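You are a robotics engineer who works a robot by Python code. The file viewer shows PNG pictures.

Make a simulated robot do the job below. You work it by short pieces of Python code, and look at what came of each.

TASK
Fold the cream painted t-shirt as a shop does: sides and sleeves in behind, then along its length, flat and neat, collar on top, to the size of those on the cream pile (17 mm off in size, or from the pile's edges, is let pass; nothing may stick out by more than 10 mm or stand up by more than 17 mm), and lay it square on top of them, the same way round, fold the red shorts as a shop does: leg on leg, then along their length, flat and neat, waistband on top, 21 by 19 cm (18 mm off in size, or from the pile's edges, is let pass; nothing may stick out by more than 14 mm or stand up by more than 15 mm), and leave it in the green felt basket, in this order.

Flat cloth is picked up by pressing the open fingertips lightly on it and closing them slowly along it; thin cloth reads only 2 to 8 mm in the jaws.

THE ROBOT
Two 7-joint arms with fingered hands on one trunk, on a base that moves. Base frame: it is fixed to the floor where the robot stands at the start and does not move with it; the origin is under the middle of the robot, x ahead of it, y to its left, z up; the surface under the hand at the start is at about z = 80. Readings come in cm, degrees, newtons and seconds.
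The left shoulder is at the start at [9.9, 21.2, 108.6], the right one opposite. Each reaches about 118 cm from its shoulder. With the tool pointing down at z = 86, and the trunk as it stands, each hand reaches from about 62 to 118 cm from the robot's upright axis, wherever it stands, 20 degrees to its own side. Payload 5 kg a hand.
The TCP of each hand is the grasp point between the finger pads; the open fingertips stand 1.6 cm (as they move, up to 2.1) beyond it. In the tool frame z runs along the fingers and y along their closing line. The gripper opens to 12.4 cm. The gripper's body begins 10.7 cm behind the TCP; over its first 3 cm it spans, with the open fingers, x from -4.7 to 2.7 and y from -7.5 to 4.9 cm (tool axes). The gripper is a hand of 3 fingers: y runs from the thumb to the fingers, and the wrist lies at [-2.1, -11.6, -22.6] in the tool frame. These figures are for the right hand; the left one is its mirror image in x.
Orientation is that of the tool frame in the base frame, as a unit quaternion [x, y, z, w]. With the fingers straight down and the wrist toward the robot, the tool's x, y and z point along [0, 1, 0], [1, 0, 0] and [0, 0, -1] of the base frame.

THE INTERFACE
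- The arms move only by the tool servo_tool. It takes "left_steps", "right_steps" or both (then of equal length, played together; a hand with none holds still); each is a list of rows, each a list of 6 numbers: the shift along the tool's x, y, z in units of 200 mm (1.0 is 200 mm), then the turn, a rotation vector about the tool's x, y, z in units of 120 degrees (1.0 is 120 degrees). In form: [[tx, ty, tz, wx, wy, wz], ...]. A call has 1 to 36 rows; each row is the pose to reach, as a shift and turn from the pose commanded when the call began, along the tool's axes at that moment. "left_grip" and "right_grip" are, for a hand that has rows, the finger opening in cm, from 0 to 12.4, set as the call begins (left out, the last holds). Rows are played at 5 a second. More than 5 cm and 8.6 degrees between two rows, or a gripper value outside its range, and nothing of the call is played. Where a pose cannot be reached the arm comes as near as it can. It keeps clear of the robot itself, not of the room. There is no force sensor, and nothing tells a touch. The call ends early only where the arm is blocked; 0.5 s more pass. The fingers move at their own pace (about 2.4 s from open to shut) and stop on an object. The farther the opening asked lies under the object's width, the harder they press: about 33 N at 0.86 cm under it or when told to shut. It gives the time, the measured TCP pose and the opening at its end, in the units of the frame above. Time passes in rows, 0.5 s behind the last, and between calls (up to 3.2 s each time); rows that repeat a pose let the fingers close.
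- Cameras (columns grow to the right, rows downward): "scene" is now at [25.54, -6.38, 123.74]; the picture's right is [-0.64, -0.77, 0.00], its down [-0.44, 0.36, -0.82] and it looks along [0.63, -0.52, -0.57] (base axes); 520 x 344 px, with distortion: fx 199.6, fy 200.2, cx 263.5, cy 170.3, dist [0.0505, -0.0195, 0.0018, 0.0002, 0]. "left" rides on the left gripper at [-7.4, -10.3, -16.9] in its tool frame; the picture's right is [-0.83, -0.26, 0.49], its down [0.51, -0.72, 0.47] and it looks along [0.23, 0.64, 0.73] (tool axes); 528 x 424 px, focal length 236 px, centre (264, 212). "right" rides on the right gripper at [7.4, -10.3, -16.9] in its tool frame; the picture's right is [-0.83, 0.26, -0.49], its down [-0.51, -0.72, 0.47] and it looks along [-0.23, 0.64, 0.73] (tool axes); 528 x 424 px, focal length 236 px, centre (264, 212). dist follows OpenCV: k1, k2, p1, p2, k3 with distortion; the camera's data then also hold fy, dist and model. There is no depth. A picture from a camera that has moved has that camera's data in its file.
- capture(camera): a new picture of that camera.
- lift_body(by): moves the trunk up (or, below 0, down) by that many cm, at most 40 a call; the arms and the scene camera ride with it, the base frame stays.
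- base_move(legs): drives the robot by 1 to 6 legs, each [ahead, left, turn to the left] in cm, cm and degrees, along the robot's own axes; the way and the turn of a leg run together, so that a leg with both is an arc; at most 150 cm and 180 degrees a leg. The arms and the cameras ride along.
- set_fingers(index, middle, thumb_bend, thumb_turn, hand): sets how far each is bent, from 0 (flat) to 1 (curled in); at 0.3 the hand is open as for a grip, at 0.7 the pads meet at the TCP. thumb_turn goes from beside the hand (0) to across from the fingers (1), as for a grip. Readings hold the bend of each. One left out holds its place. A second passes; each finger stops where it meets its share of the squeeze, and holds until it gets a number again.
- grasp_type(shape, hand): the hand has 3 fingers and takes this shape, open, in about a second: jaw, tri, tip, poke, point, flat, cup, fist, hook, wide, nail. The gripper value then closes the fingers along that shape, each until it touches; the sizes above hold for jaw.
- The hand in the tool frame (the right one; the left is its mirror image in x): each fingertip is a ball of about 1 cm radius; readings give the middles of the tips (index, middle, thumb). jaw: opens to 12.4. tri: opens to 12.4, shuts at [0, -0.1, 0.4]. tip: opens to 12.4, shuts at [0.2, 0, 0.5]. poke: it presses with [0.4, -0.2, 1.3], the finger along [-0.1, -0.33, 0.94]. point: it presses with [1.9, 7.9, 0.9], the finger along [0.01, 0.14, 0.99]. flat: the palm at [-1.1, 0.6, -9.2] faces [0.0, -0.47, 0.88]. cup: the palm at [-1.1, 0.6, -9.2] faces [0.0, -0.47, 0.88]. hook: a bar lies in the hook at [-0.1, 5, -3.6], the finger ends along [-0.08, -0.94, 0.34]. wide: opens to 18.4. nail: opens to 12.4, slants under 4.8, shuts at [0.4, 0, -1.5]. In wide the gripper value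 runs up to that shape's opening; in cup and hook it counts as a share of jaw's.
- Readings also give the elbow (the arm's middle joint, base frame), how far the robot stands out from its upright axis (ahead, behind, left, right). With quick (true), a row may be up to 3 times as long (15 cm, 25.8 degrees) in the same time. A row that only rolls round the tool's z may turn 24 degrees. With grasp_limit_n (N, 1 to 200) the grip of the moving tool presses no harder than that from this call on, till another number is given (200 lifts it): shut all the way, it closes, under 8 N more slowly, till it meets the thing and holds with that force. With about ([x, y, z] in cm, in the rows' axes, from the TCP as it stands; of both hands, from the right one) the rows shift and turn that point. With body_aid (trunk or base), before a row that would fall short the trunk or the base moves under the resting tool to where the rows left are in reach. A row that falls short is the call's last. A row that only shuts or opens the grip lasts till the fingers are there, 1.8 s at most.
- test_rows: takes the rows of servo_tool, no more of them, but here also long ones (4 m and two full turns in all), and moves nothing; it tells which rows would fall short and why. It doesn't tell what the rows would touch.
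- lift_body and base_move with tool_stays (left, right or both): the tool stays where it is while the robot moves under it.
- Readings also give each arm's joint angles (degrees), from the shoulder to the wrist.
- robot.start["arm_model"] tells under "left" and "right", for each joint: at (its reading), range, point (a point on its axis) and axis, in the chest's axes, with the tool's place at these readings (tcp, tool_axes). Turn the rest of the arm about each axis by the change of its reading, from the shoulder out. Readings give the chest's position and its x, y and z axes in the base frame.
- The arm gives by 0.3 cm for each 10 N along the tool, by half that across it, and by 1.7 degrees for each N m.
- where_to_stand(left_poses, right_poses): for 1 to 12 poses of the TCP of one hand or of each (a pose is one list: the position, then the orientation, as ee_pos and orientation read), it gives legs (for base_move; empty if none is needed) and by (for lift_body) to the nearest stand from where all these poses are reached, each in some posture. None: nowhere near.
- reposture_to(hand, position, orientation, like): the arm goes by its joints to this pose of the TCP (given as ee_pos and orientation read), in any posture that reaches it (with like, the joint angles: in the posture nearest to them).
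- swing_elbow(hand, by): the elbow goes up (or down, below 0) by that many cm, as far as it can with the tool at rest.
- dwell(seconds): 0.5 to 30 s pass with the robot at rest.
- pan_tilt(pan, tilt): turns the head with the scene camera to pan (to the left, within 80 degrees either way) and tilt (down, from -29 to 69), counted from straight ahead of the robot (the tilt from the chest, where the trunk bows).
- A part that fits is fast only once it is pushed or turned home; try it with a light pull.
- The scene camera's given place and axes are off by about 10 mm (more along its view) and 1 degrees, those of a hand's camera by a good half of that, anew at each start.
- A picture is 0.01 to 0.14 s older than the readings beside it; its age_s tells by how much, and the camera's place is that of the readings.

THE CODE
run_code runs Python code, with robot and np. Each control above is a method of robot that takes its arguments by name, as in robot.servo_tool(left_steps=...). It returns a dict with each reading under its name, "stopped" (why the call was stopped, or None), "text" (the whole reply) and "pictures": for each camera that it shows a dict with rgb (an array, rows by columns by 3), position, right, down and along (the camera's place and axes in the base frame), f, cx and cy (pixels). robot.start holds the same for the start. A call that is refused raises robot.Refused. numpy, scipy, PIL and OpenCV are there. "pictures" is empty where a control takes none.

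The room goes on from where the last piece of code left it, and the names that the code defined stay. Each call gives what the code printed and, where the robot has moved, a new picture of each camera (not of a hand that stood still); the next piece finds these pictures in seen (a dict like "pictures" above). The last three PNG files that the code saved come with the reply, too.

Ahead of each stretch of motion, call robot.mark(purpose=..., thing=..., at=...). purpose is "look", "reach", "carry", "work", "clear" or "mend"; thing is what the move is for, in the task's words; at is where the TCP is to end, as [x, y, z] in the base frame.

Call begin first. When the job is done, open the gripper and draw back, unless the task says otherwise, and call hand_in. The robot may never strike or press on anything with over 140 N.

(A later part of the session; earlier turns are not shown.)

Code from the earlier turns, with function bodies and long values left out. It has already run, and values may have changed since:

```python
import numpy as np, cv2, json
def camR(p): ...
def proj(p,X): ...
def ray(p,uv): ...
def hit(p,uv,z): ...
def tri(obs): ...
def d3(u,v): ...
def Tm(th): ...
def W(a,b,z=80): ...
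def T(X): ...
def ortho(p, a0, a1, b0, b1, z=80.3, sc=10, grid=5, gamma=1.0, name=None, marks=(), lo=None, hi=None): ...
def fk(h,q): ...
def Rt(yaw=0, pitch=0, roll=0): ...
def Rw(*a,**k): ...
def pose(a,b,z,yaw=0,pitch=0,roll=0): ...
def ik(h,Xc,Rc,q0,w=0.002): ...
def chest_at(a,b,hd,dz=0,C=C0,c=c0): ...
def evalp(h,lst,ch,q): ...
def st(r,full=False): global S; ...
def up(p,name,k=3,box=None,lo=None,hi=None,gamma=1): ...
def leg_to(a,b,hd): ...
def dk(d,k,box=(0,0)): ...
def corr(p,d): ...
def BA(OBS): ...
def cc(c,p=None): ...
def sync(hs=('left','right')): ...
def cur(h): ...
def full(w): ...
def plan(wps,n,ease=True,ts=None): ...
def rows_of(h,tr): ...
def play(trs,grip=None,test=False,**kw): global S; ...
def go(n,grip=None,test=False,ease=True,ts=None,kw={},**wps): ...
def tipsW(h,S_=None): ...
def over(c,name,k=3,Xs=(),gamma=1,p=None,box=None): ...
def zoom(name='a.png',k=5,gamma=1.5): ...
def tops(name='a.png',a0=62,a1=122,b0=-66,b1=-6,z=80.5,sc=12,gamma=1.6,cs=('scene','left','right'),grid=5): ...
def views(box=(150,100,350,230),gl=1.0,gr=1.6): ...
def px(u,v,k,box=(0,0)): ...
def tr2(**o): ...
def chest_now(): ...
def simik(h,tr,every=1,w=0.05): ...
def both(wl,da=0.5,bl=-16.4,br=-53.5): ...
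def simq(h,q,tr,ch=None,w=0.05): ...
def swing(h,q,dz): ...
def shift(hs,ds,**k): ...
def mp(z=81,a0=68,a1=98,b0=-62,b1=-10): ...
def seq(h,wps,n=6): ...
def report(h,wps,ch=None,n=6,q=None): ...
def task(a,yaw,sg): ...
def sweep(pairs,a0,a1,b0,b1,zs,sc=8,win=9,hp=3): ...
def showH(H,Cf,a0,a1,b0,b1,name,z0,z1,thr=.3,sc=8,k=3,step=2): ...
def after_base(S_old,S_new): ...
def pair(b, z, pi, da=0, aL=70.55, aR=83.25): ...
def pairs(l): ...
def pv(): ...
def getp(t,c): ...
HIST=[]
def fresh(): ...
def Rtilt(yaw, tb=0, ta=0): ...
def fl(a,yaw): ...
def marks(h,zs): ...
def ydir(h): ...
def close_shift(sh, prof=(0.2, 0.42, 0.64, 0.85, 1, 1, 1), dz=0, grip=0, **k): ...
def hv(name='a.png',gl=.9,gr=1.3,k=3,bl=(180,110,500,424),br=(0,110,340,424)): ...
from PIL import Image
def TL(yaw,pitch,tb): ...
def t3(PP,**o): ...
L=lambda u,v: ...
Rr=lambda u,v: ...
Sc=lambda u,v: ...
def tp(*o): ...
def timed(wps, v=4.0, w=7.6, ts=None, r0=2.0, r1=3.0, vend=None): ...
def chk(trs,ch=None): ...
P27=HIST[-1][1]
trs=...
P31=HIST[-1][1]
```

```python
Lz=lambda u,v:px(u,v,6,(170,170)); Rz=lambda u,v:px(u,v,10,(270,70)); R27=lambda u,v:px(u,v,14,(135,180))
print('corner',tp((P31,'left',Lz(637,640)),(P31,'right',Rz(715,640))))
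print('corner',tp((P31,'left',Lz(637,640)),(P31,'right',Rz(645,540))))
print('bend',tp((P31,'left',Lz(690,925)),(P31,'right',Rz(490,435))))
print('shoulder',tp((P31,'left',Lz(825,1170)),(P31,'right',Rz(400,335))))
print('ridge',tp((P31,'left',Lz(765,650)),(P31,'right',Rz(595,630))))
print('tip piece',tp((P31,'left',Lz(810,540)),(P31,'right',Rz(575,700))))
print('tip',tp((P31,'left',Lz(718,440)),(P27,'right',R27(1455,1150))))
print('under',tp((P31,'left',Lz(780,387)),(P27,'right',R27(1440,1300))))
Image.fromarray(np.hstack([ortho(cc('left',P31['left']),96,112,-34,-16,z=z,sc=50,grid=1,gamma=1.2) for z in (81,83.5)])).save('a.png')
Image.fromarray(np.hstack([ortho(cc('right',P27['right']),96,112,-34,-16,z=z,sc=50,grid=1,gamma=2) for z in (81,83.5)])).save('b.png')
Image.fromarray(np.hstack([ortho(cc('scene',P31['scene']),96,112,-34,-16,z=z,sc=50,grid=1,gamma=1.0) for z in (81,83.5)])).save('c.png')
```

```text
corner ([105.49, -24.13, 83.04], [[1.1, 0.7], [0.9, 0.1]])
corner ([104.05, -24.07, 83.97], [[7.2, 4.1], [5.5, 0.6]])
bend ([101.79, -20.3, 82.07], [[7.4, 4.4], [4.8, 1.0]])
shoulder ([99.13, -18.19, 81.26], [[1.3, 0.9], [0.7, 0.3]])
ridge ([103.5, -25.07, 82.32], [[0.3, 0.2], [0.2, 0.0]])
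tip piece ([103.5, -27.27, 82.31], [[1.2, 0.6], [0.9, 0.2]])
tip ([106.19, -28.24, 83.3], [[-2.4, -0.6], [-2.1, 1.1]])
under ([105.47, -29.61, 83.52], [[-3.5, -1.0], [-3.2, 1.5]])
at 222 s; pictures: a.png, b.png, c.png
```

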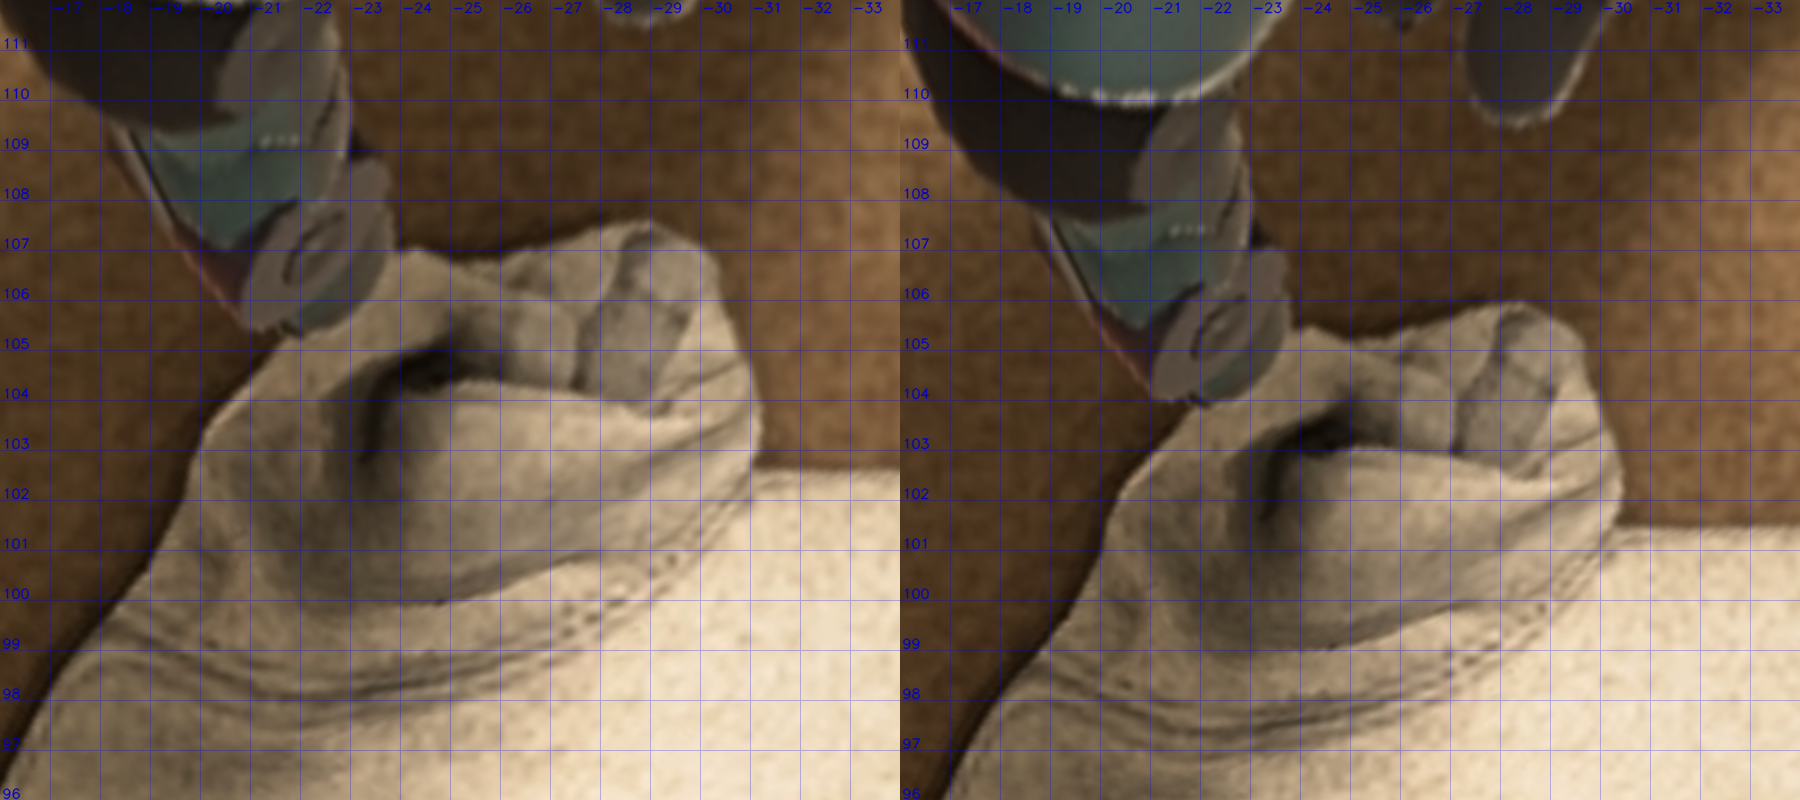

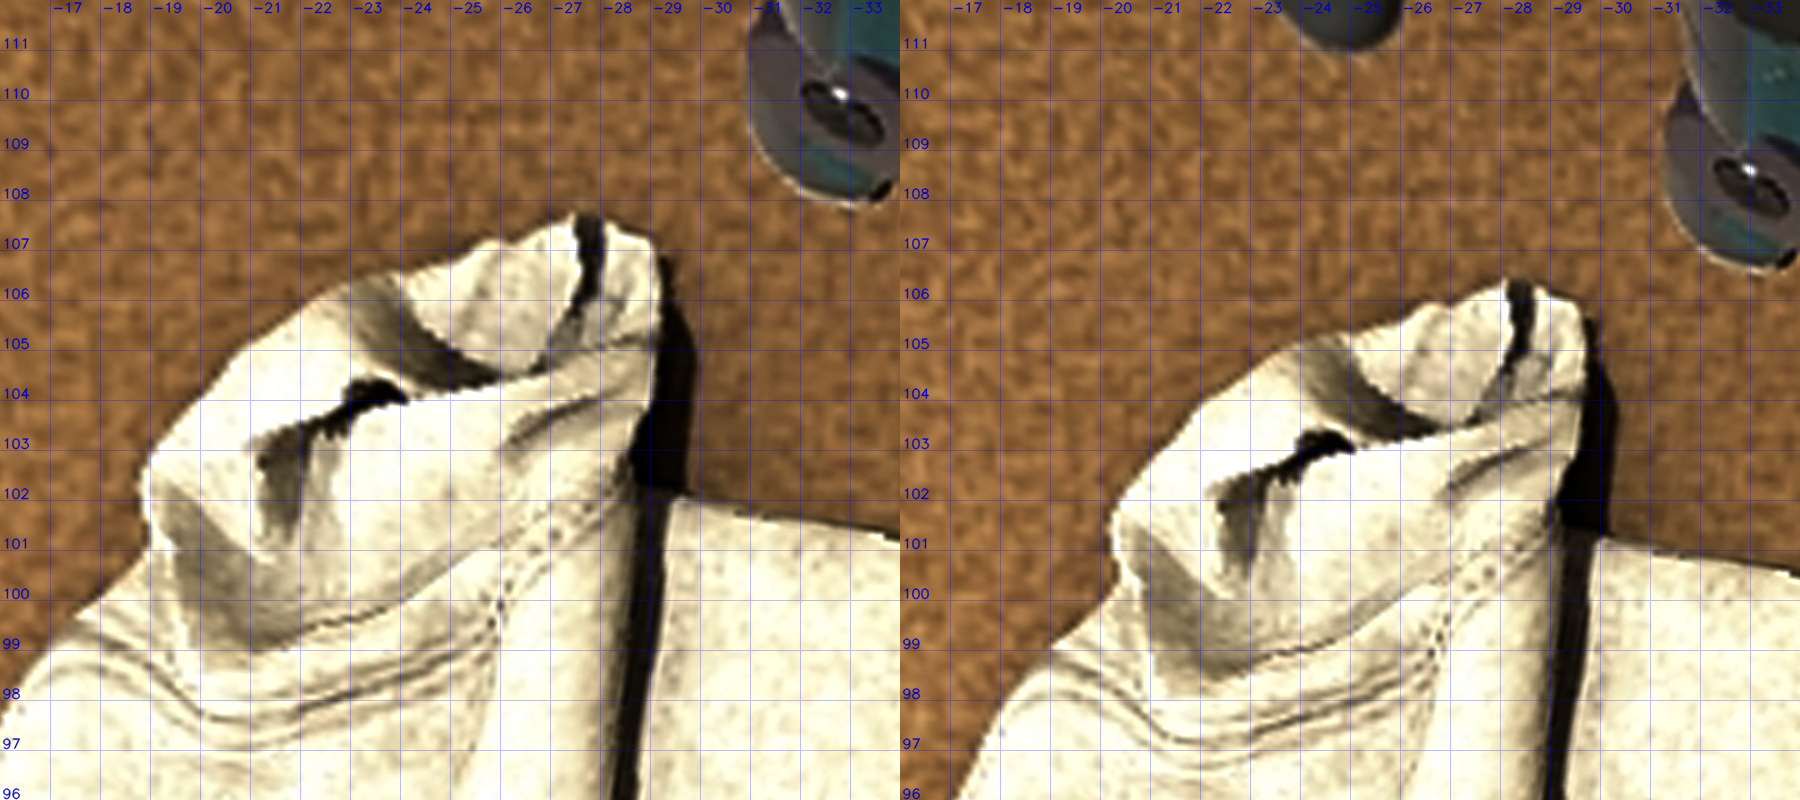

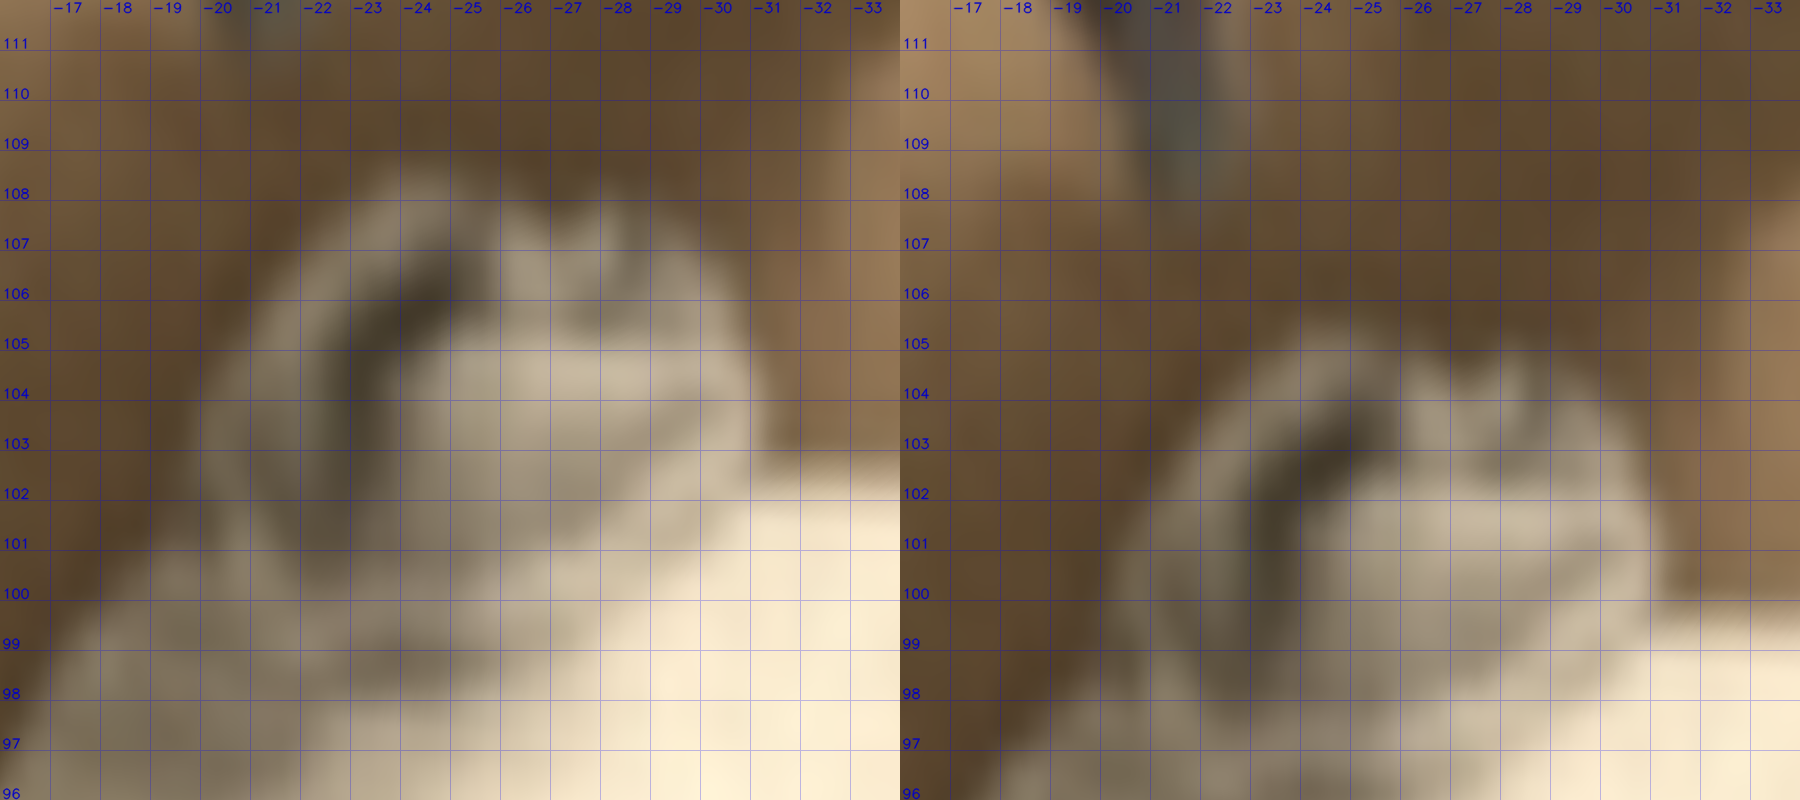

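```python
robot.mark(purpose='mend',thing='cream painted t-shirt',at=[float(x) for x in W(112.6,-24.5,81.9)])
trs=timed({'left':[(107.3,-27.7,87,-40,6,0),(107.95,-28.45,84.2,-40,7,0),(107.95,-28.45,81.9,-40,7,0)]},v=2.5,ts=[.5,.75,1],vend=.6); chk(trs)
play(trs)
fresh(); P32=HIST[-1][1]
trs=timed({'left':[(109.5,-26.0,81.88,-40,7,0),(112.4,-24.3,81.88,-40,7,0)]},v=1.0,ts=[.45,1]); chk(trs)
play(trs)
fresh(); P33=HIST[-1][1]
Image.fromarray(np.hstack([over('left',None,4,gamma=1.2,p=P32['left'],box=(180,170,420,424)),over('left',None,4,gamma=1.2,box=(180,170,420,424))])).save('a.png')
Image.fromarray(over('right',None,8,gamma=1.5,box=(260,60,400,190))).save('b.png')
ortho(cc('scene'),56,118,-62,-4,z=81.0,sc=18,grid=2,gamma=1.2,name='c.png');
```

```text
left 9 rows; maxstep 3.0 |q6|min 25.0 err 0.1 marg 35.0 end [ 102.   18. -107.   52.  103.  -25.  -12.] elb [ 63.   3. 119.]
t 224.2 stopped None wall 30s ["left joints allow a turn about the tool's z of"]
  left [107.88 -28.26  82.15] err [-0.07  0.19  0.25] rot [ 0.5 -0.   0.2] w 3.89 tipz [81.97 81.89 81.39] tips [[-0.73, 2.9, 0.51], [1.61, 2.93, 0.59], [0.01, -3.07, 0.42]] elb [ 62.   3. 119.] q [ 102.   18. -106.   51.  104.  -25.  -13.]
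left 9 rows; maxstep 3.0 |q6|min 25.0 err 0.1 marg 33.0 end [ 98.  14. -96.  35. 112. -32. -33.] elb [ 62.  -1. 116.]
t 226.5 stopped None wall 52s ["left joints allow a turn about the tool's z of"]
  left [112.31 -24.27  82.18] err [-0.09  0.03  0.3 ] rot [ 0.2 -0.1 -0. ] w 4.05 tipz [82.02 81.94 81.39] tips [[-0.73, 2.9, 0.51], [1.61, 2.93, 0.59], [0.11, -3.21, 0.41]] elb [ 62.  -1. 116.] q [ 98.  14. -95.  36. 111. -33. -32.]
at 227 s; pictures: scene, left, a.png, b.png, c.png
```

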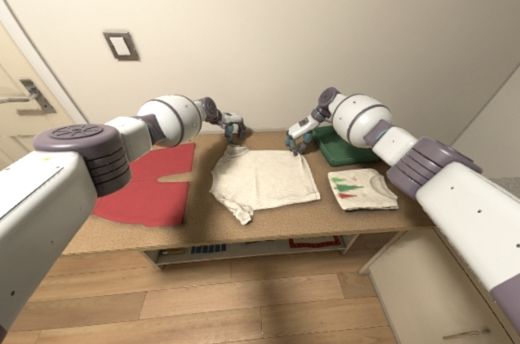

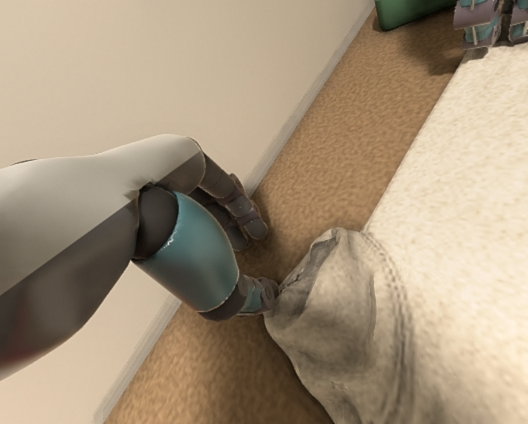

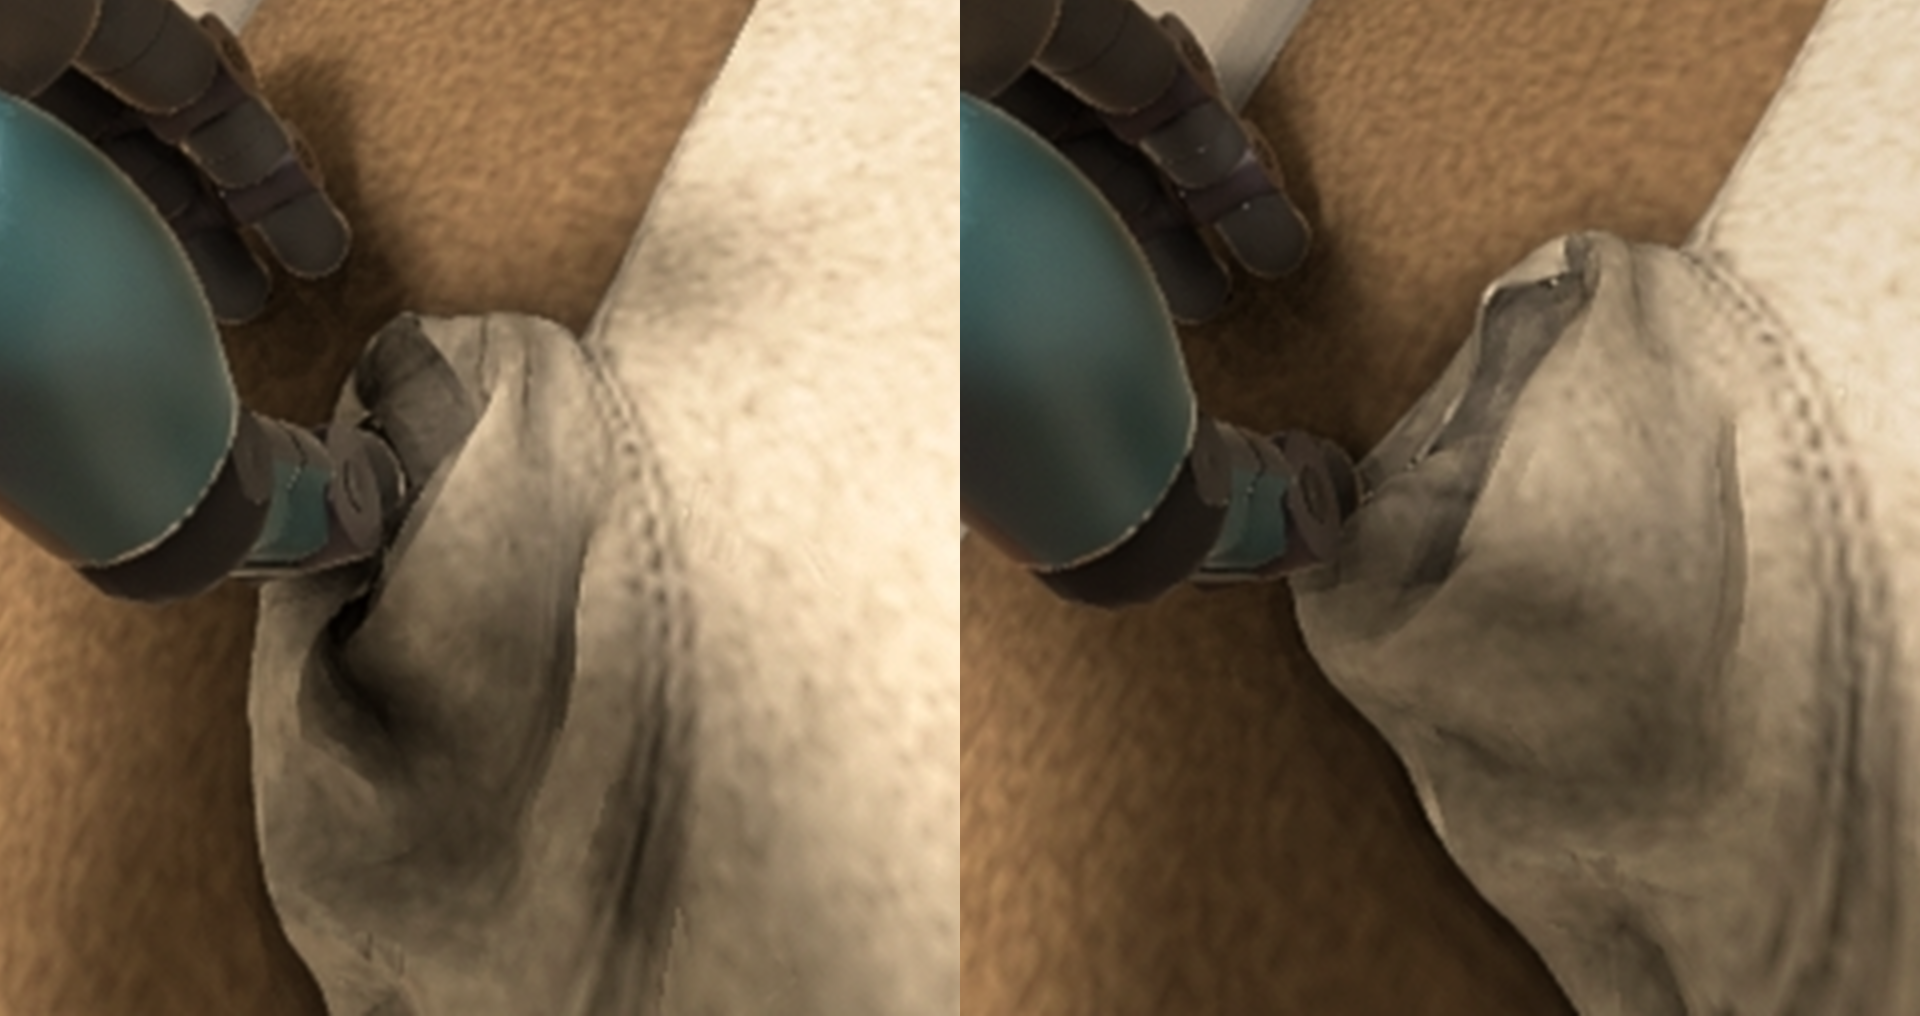

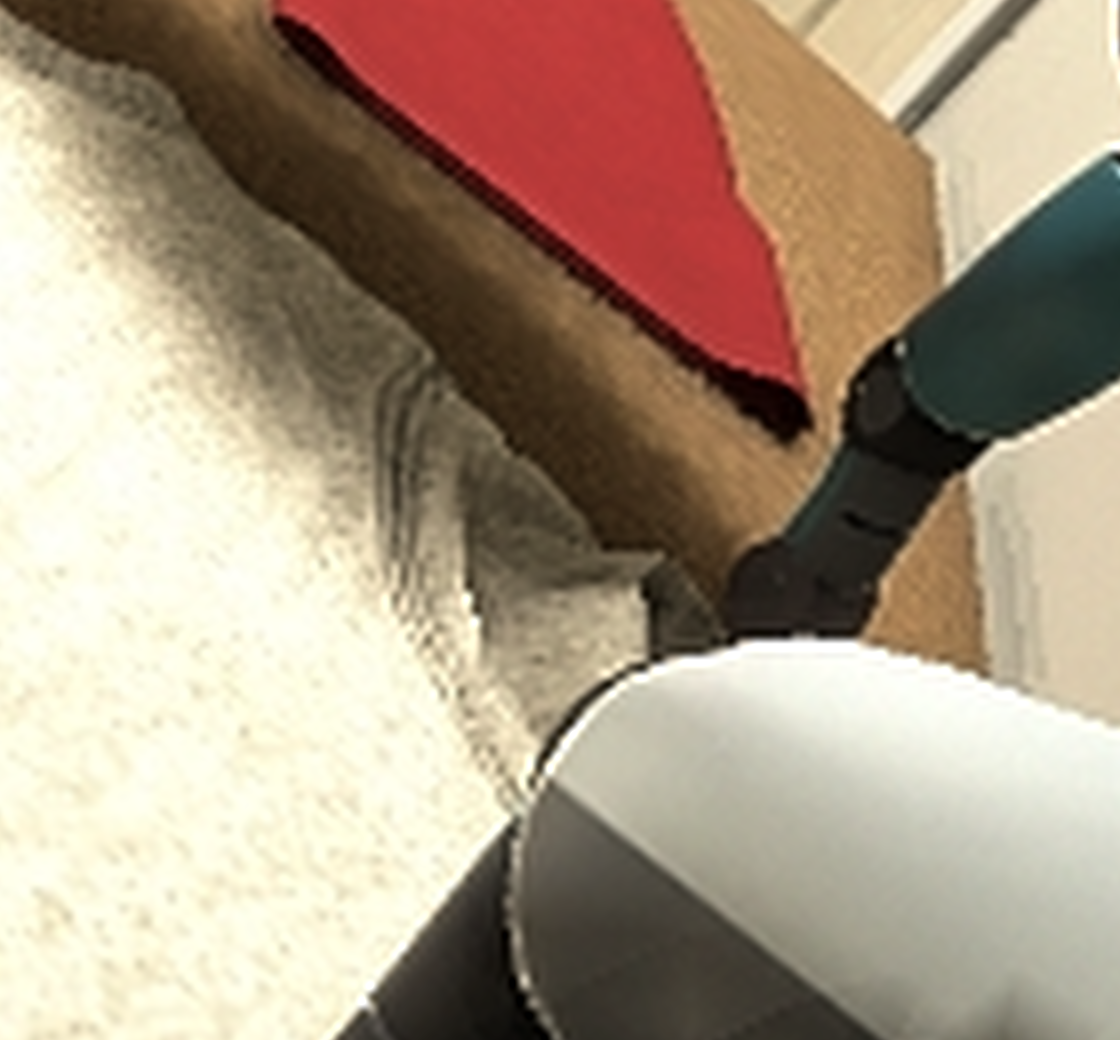

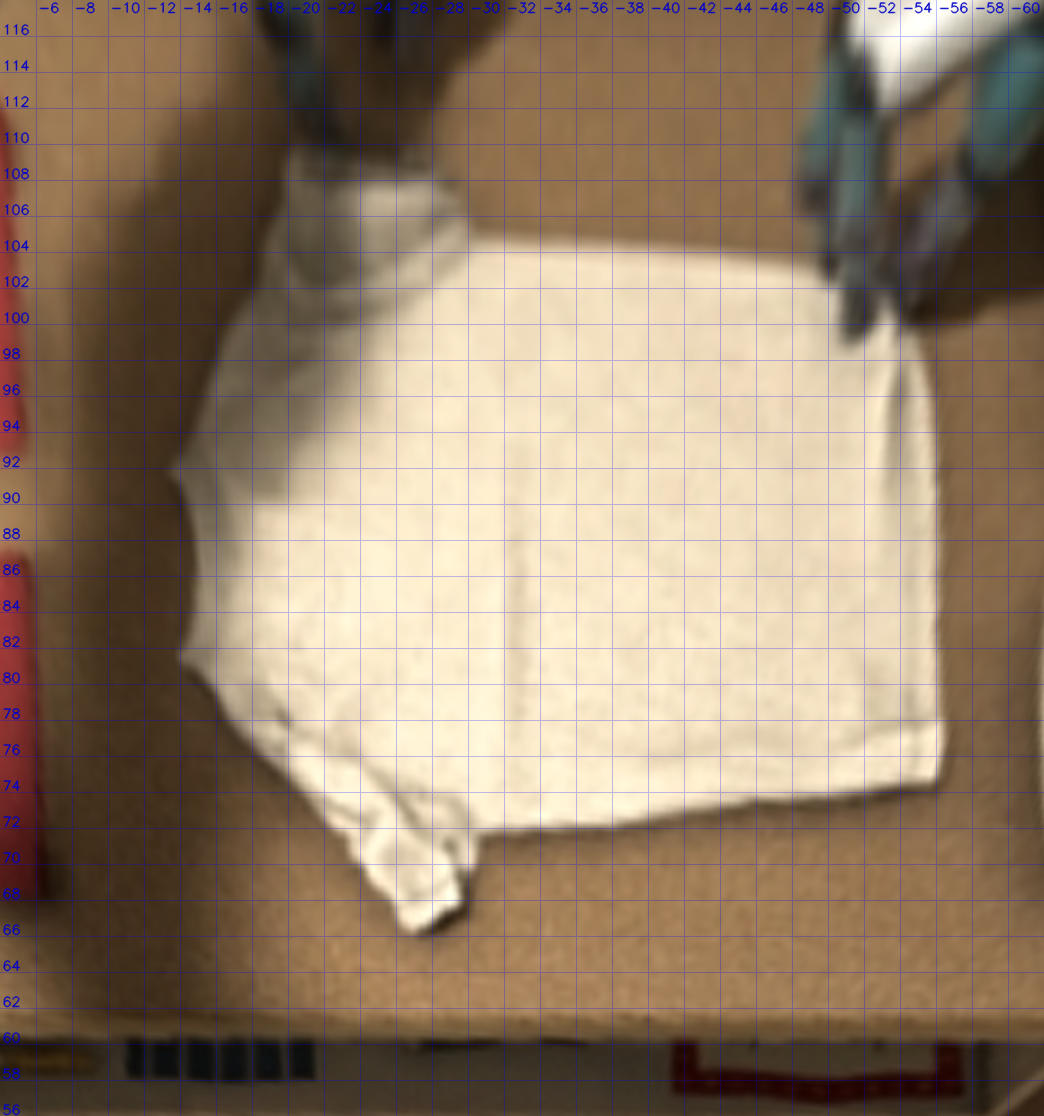

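```python
trs=timed({'left':[(112.2,-24.2,84.5,-40,6,0),(110,-23.5,88,-35,3,0),(108,-23,88,-30,1,0)]},v=2.2,ts=[.3,.72,1]); chk(trs)
play(trs,grip=5.0)
fresh(); P34=HIST[-1][1]
Image.fromarray(over('left',None,7,gamma=1.0,box=(220,200,420,424))).save('a.png')
Image.fromarray(over('right',None,10,gamma=1.3,box=(280,70,390,180))).save('b.png')
Image.fromarray(np.hstack([ortho(cc(c),96,116,-34,-14,z=81.3,sc=45,grid=1,gamma=1.0) for c in ('left','scene')])).save('c.png')
```

```text
left 7 rows; maxstep 12.0 |q6|min 32.0 err 0.3 marg 34.0 end [ 110.   21. -111.   57.   95.  -32.    8.] elb [ 63.   6. 125.]
t 231.7 stopped None wall 98s ["left joints allow a turn about the tool's z of"]
  left [107.95 -22.76  88.06] err [-0.05  0.24  0.06] rot [ 0.2 -0.1  0.1] w 4.85 tipz [87.64 87.64 87.62] tips [[-0.84, 3.42, 0.47], [1.67, 3.41, 0.46], [-0.02, -3.63, 0.39]] elb [ 63.   5. 126.] q [ 112.   21. -115.   58.   98.  -30.    8.]
at 232 s; pictures: scene, left, a.png, b.png, c.png
```

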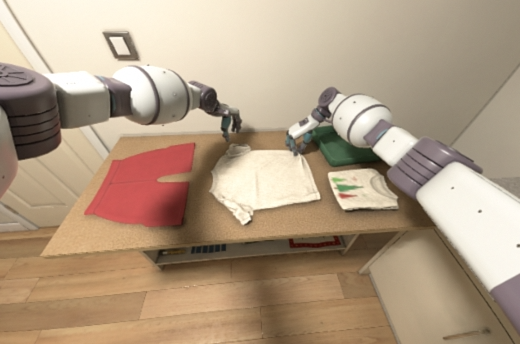

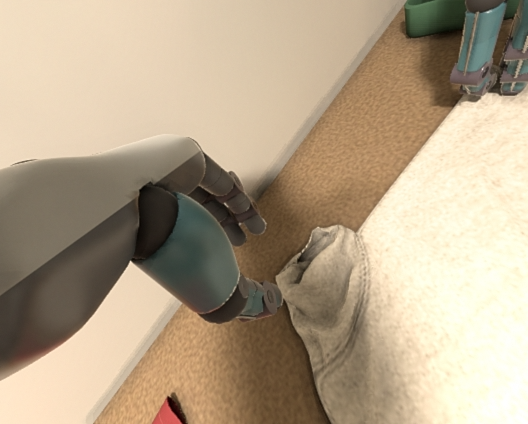

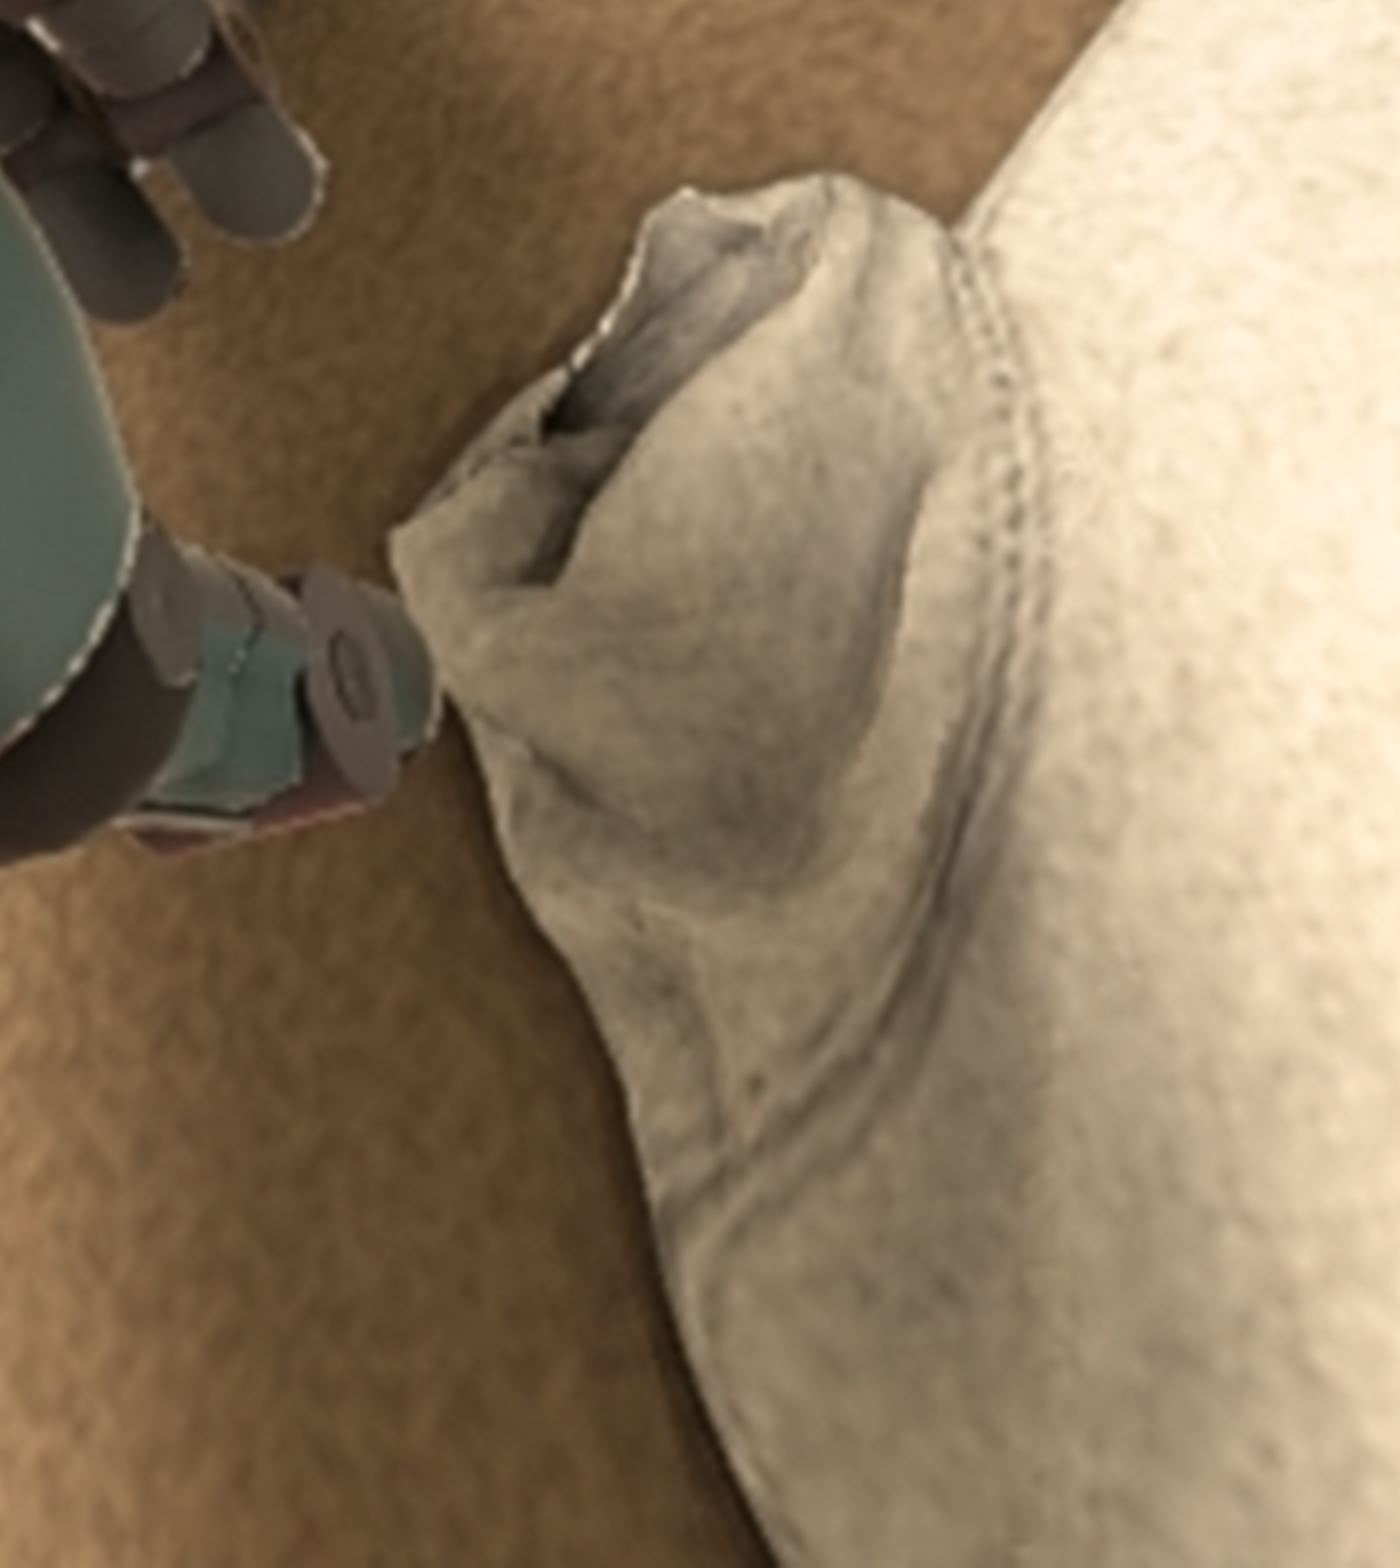

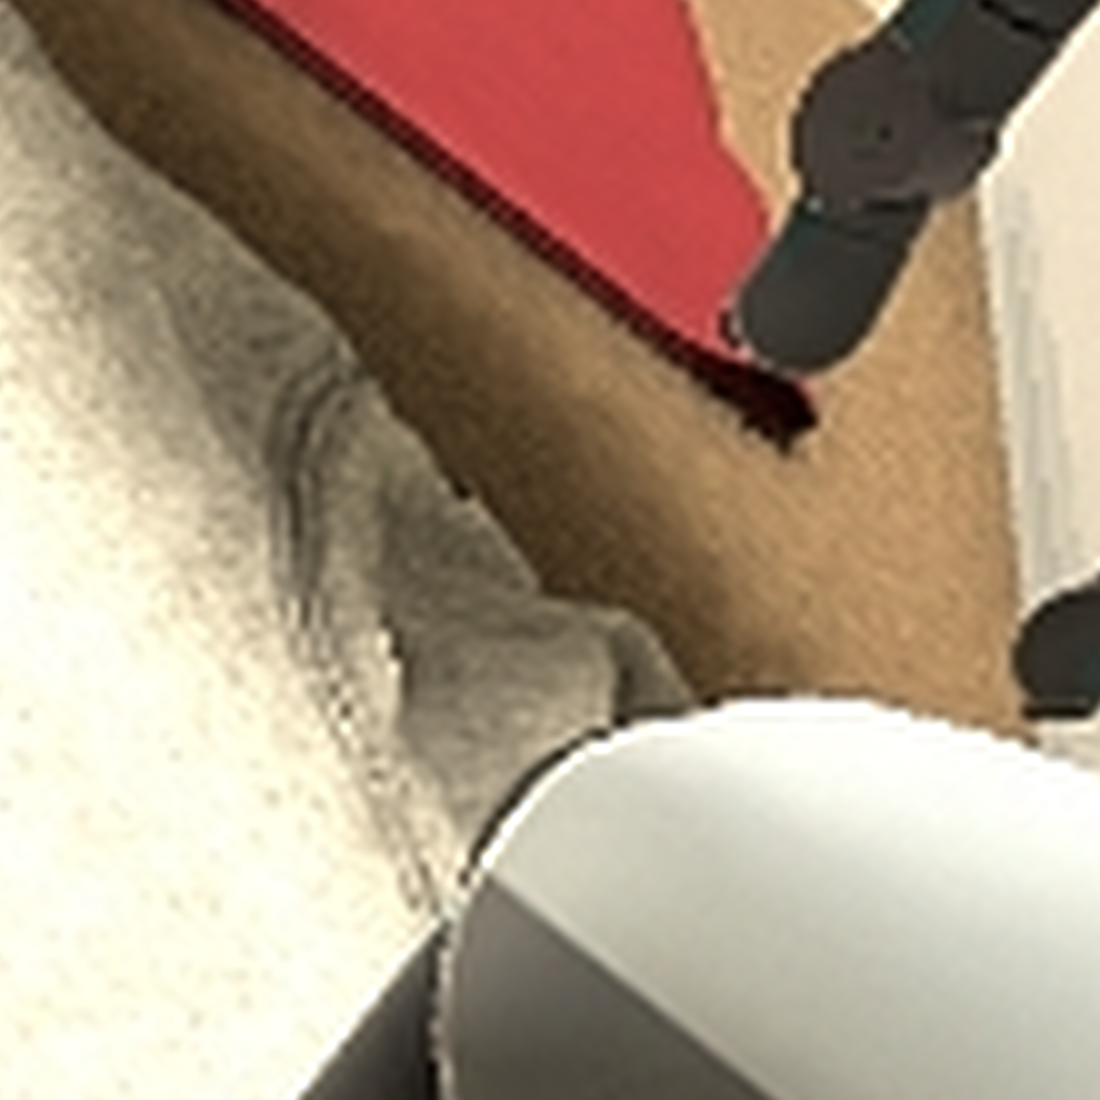

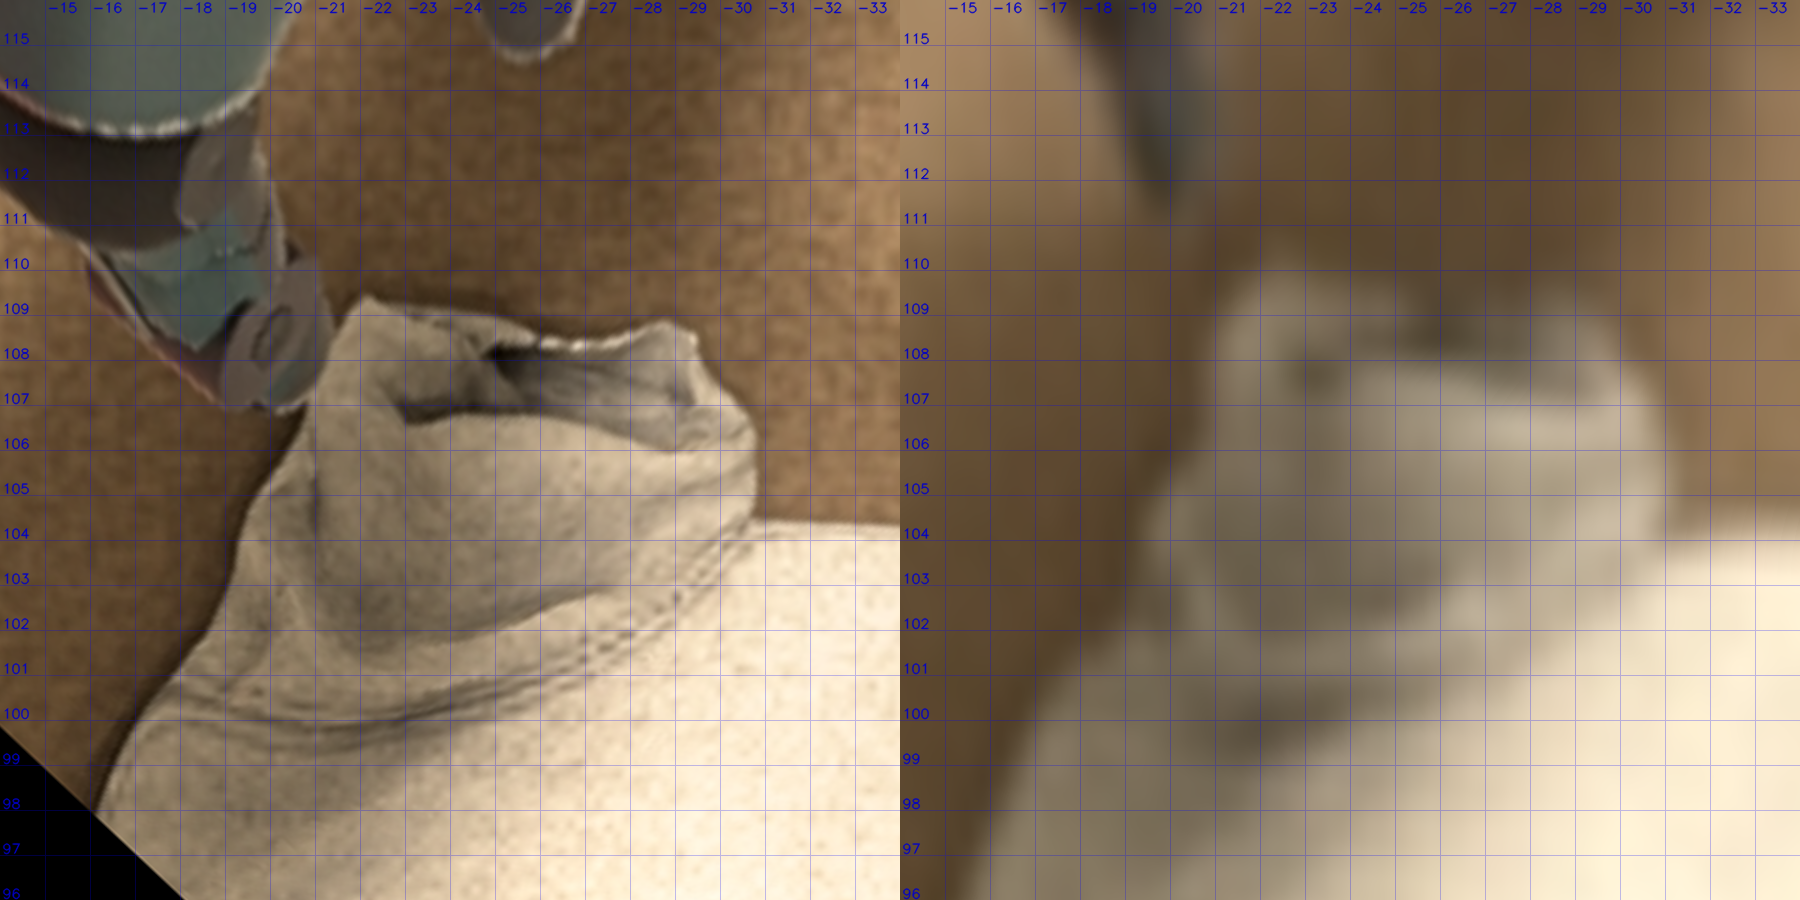

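```python
robot.mark(purpose='mend',thing='cream painted t-shirt',at=[float(x) for x in W(107.5,-24.3,81.6)])
trs=timed({'left':[(105.8,-23.9,85.3,-13,1,0),(105.35,-24.0,83.8,-10,1,0),(105.35,-24.0,81.5,-10,1,0)]},v=2.0,ts=[.55,.75,1],vend=.6); chk(trs)
play(trs)
fresh(); P35=HIST[-1][1]
close_shift({'left':2.25},prof=(.2,.42,.64,.85,1,1),grip=9.5)
fresh(); P36=HIST[-1][1]
Image.fromarray(np.hstack([over('left',None,4,gamma=1.0,p=P35['left'],box=(180,150,420,404)),over('left',None,4,gamma=1.0,box=(180,150,420,404))])).save('a.png')
```

```text
left 9 rows; maxstep 17.0 |q6|min 29.0 err 0.5 marg 22.0 end [ 112.   18. -124.   65.   66.  -31.   61.] elb [ 63.   3. 126.]
t 233.8 stopped None wall 31s ["left joints allow a turn about the tool's z of"]
  left [105.26 -23.87  81.83] err [-0.09  0.13  0.33] rot [ 0.2 -0.   0.3] w 4.9 tipz [81.41 81.42 81.39] tips [[-0.84, 3.42, 0.47], [1.67, 3.41, 0.46], [-0.02, -3.63, 0.39]] elb [ 63.   4. 125.] q [ 111.   19. -121.   65.   66.  -33.   59.]
t 235.5 stopped None wall 27s ["left joints allow a turn about the tool's z of"]
  left [107.48 -24.35  81.62] err [-0.08  0.04  0.12] rot [0.3 0.1 0.3] w 9.77 tipz [81.21 81.21 81.28] tips [[-0.9, 5.61, 0.48], [1.52, 5.76, 0.49], [0.03, -6.36, 0.26]] elb [ 63.   2. 124.] q [ 109.   17. -119.   59.   70.  -33.   53.]
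at 236 s; pictures: scene, left, a.png
```

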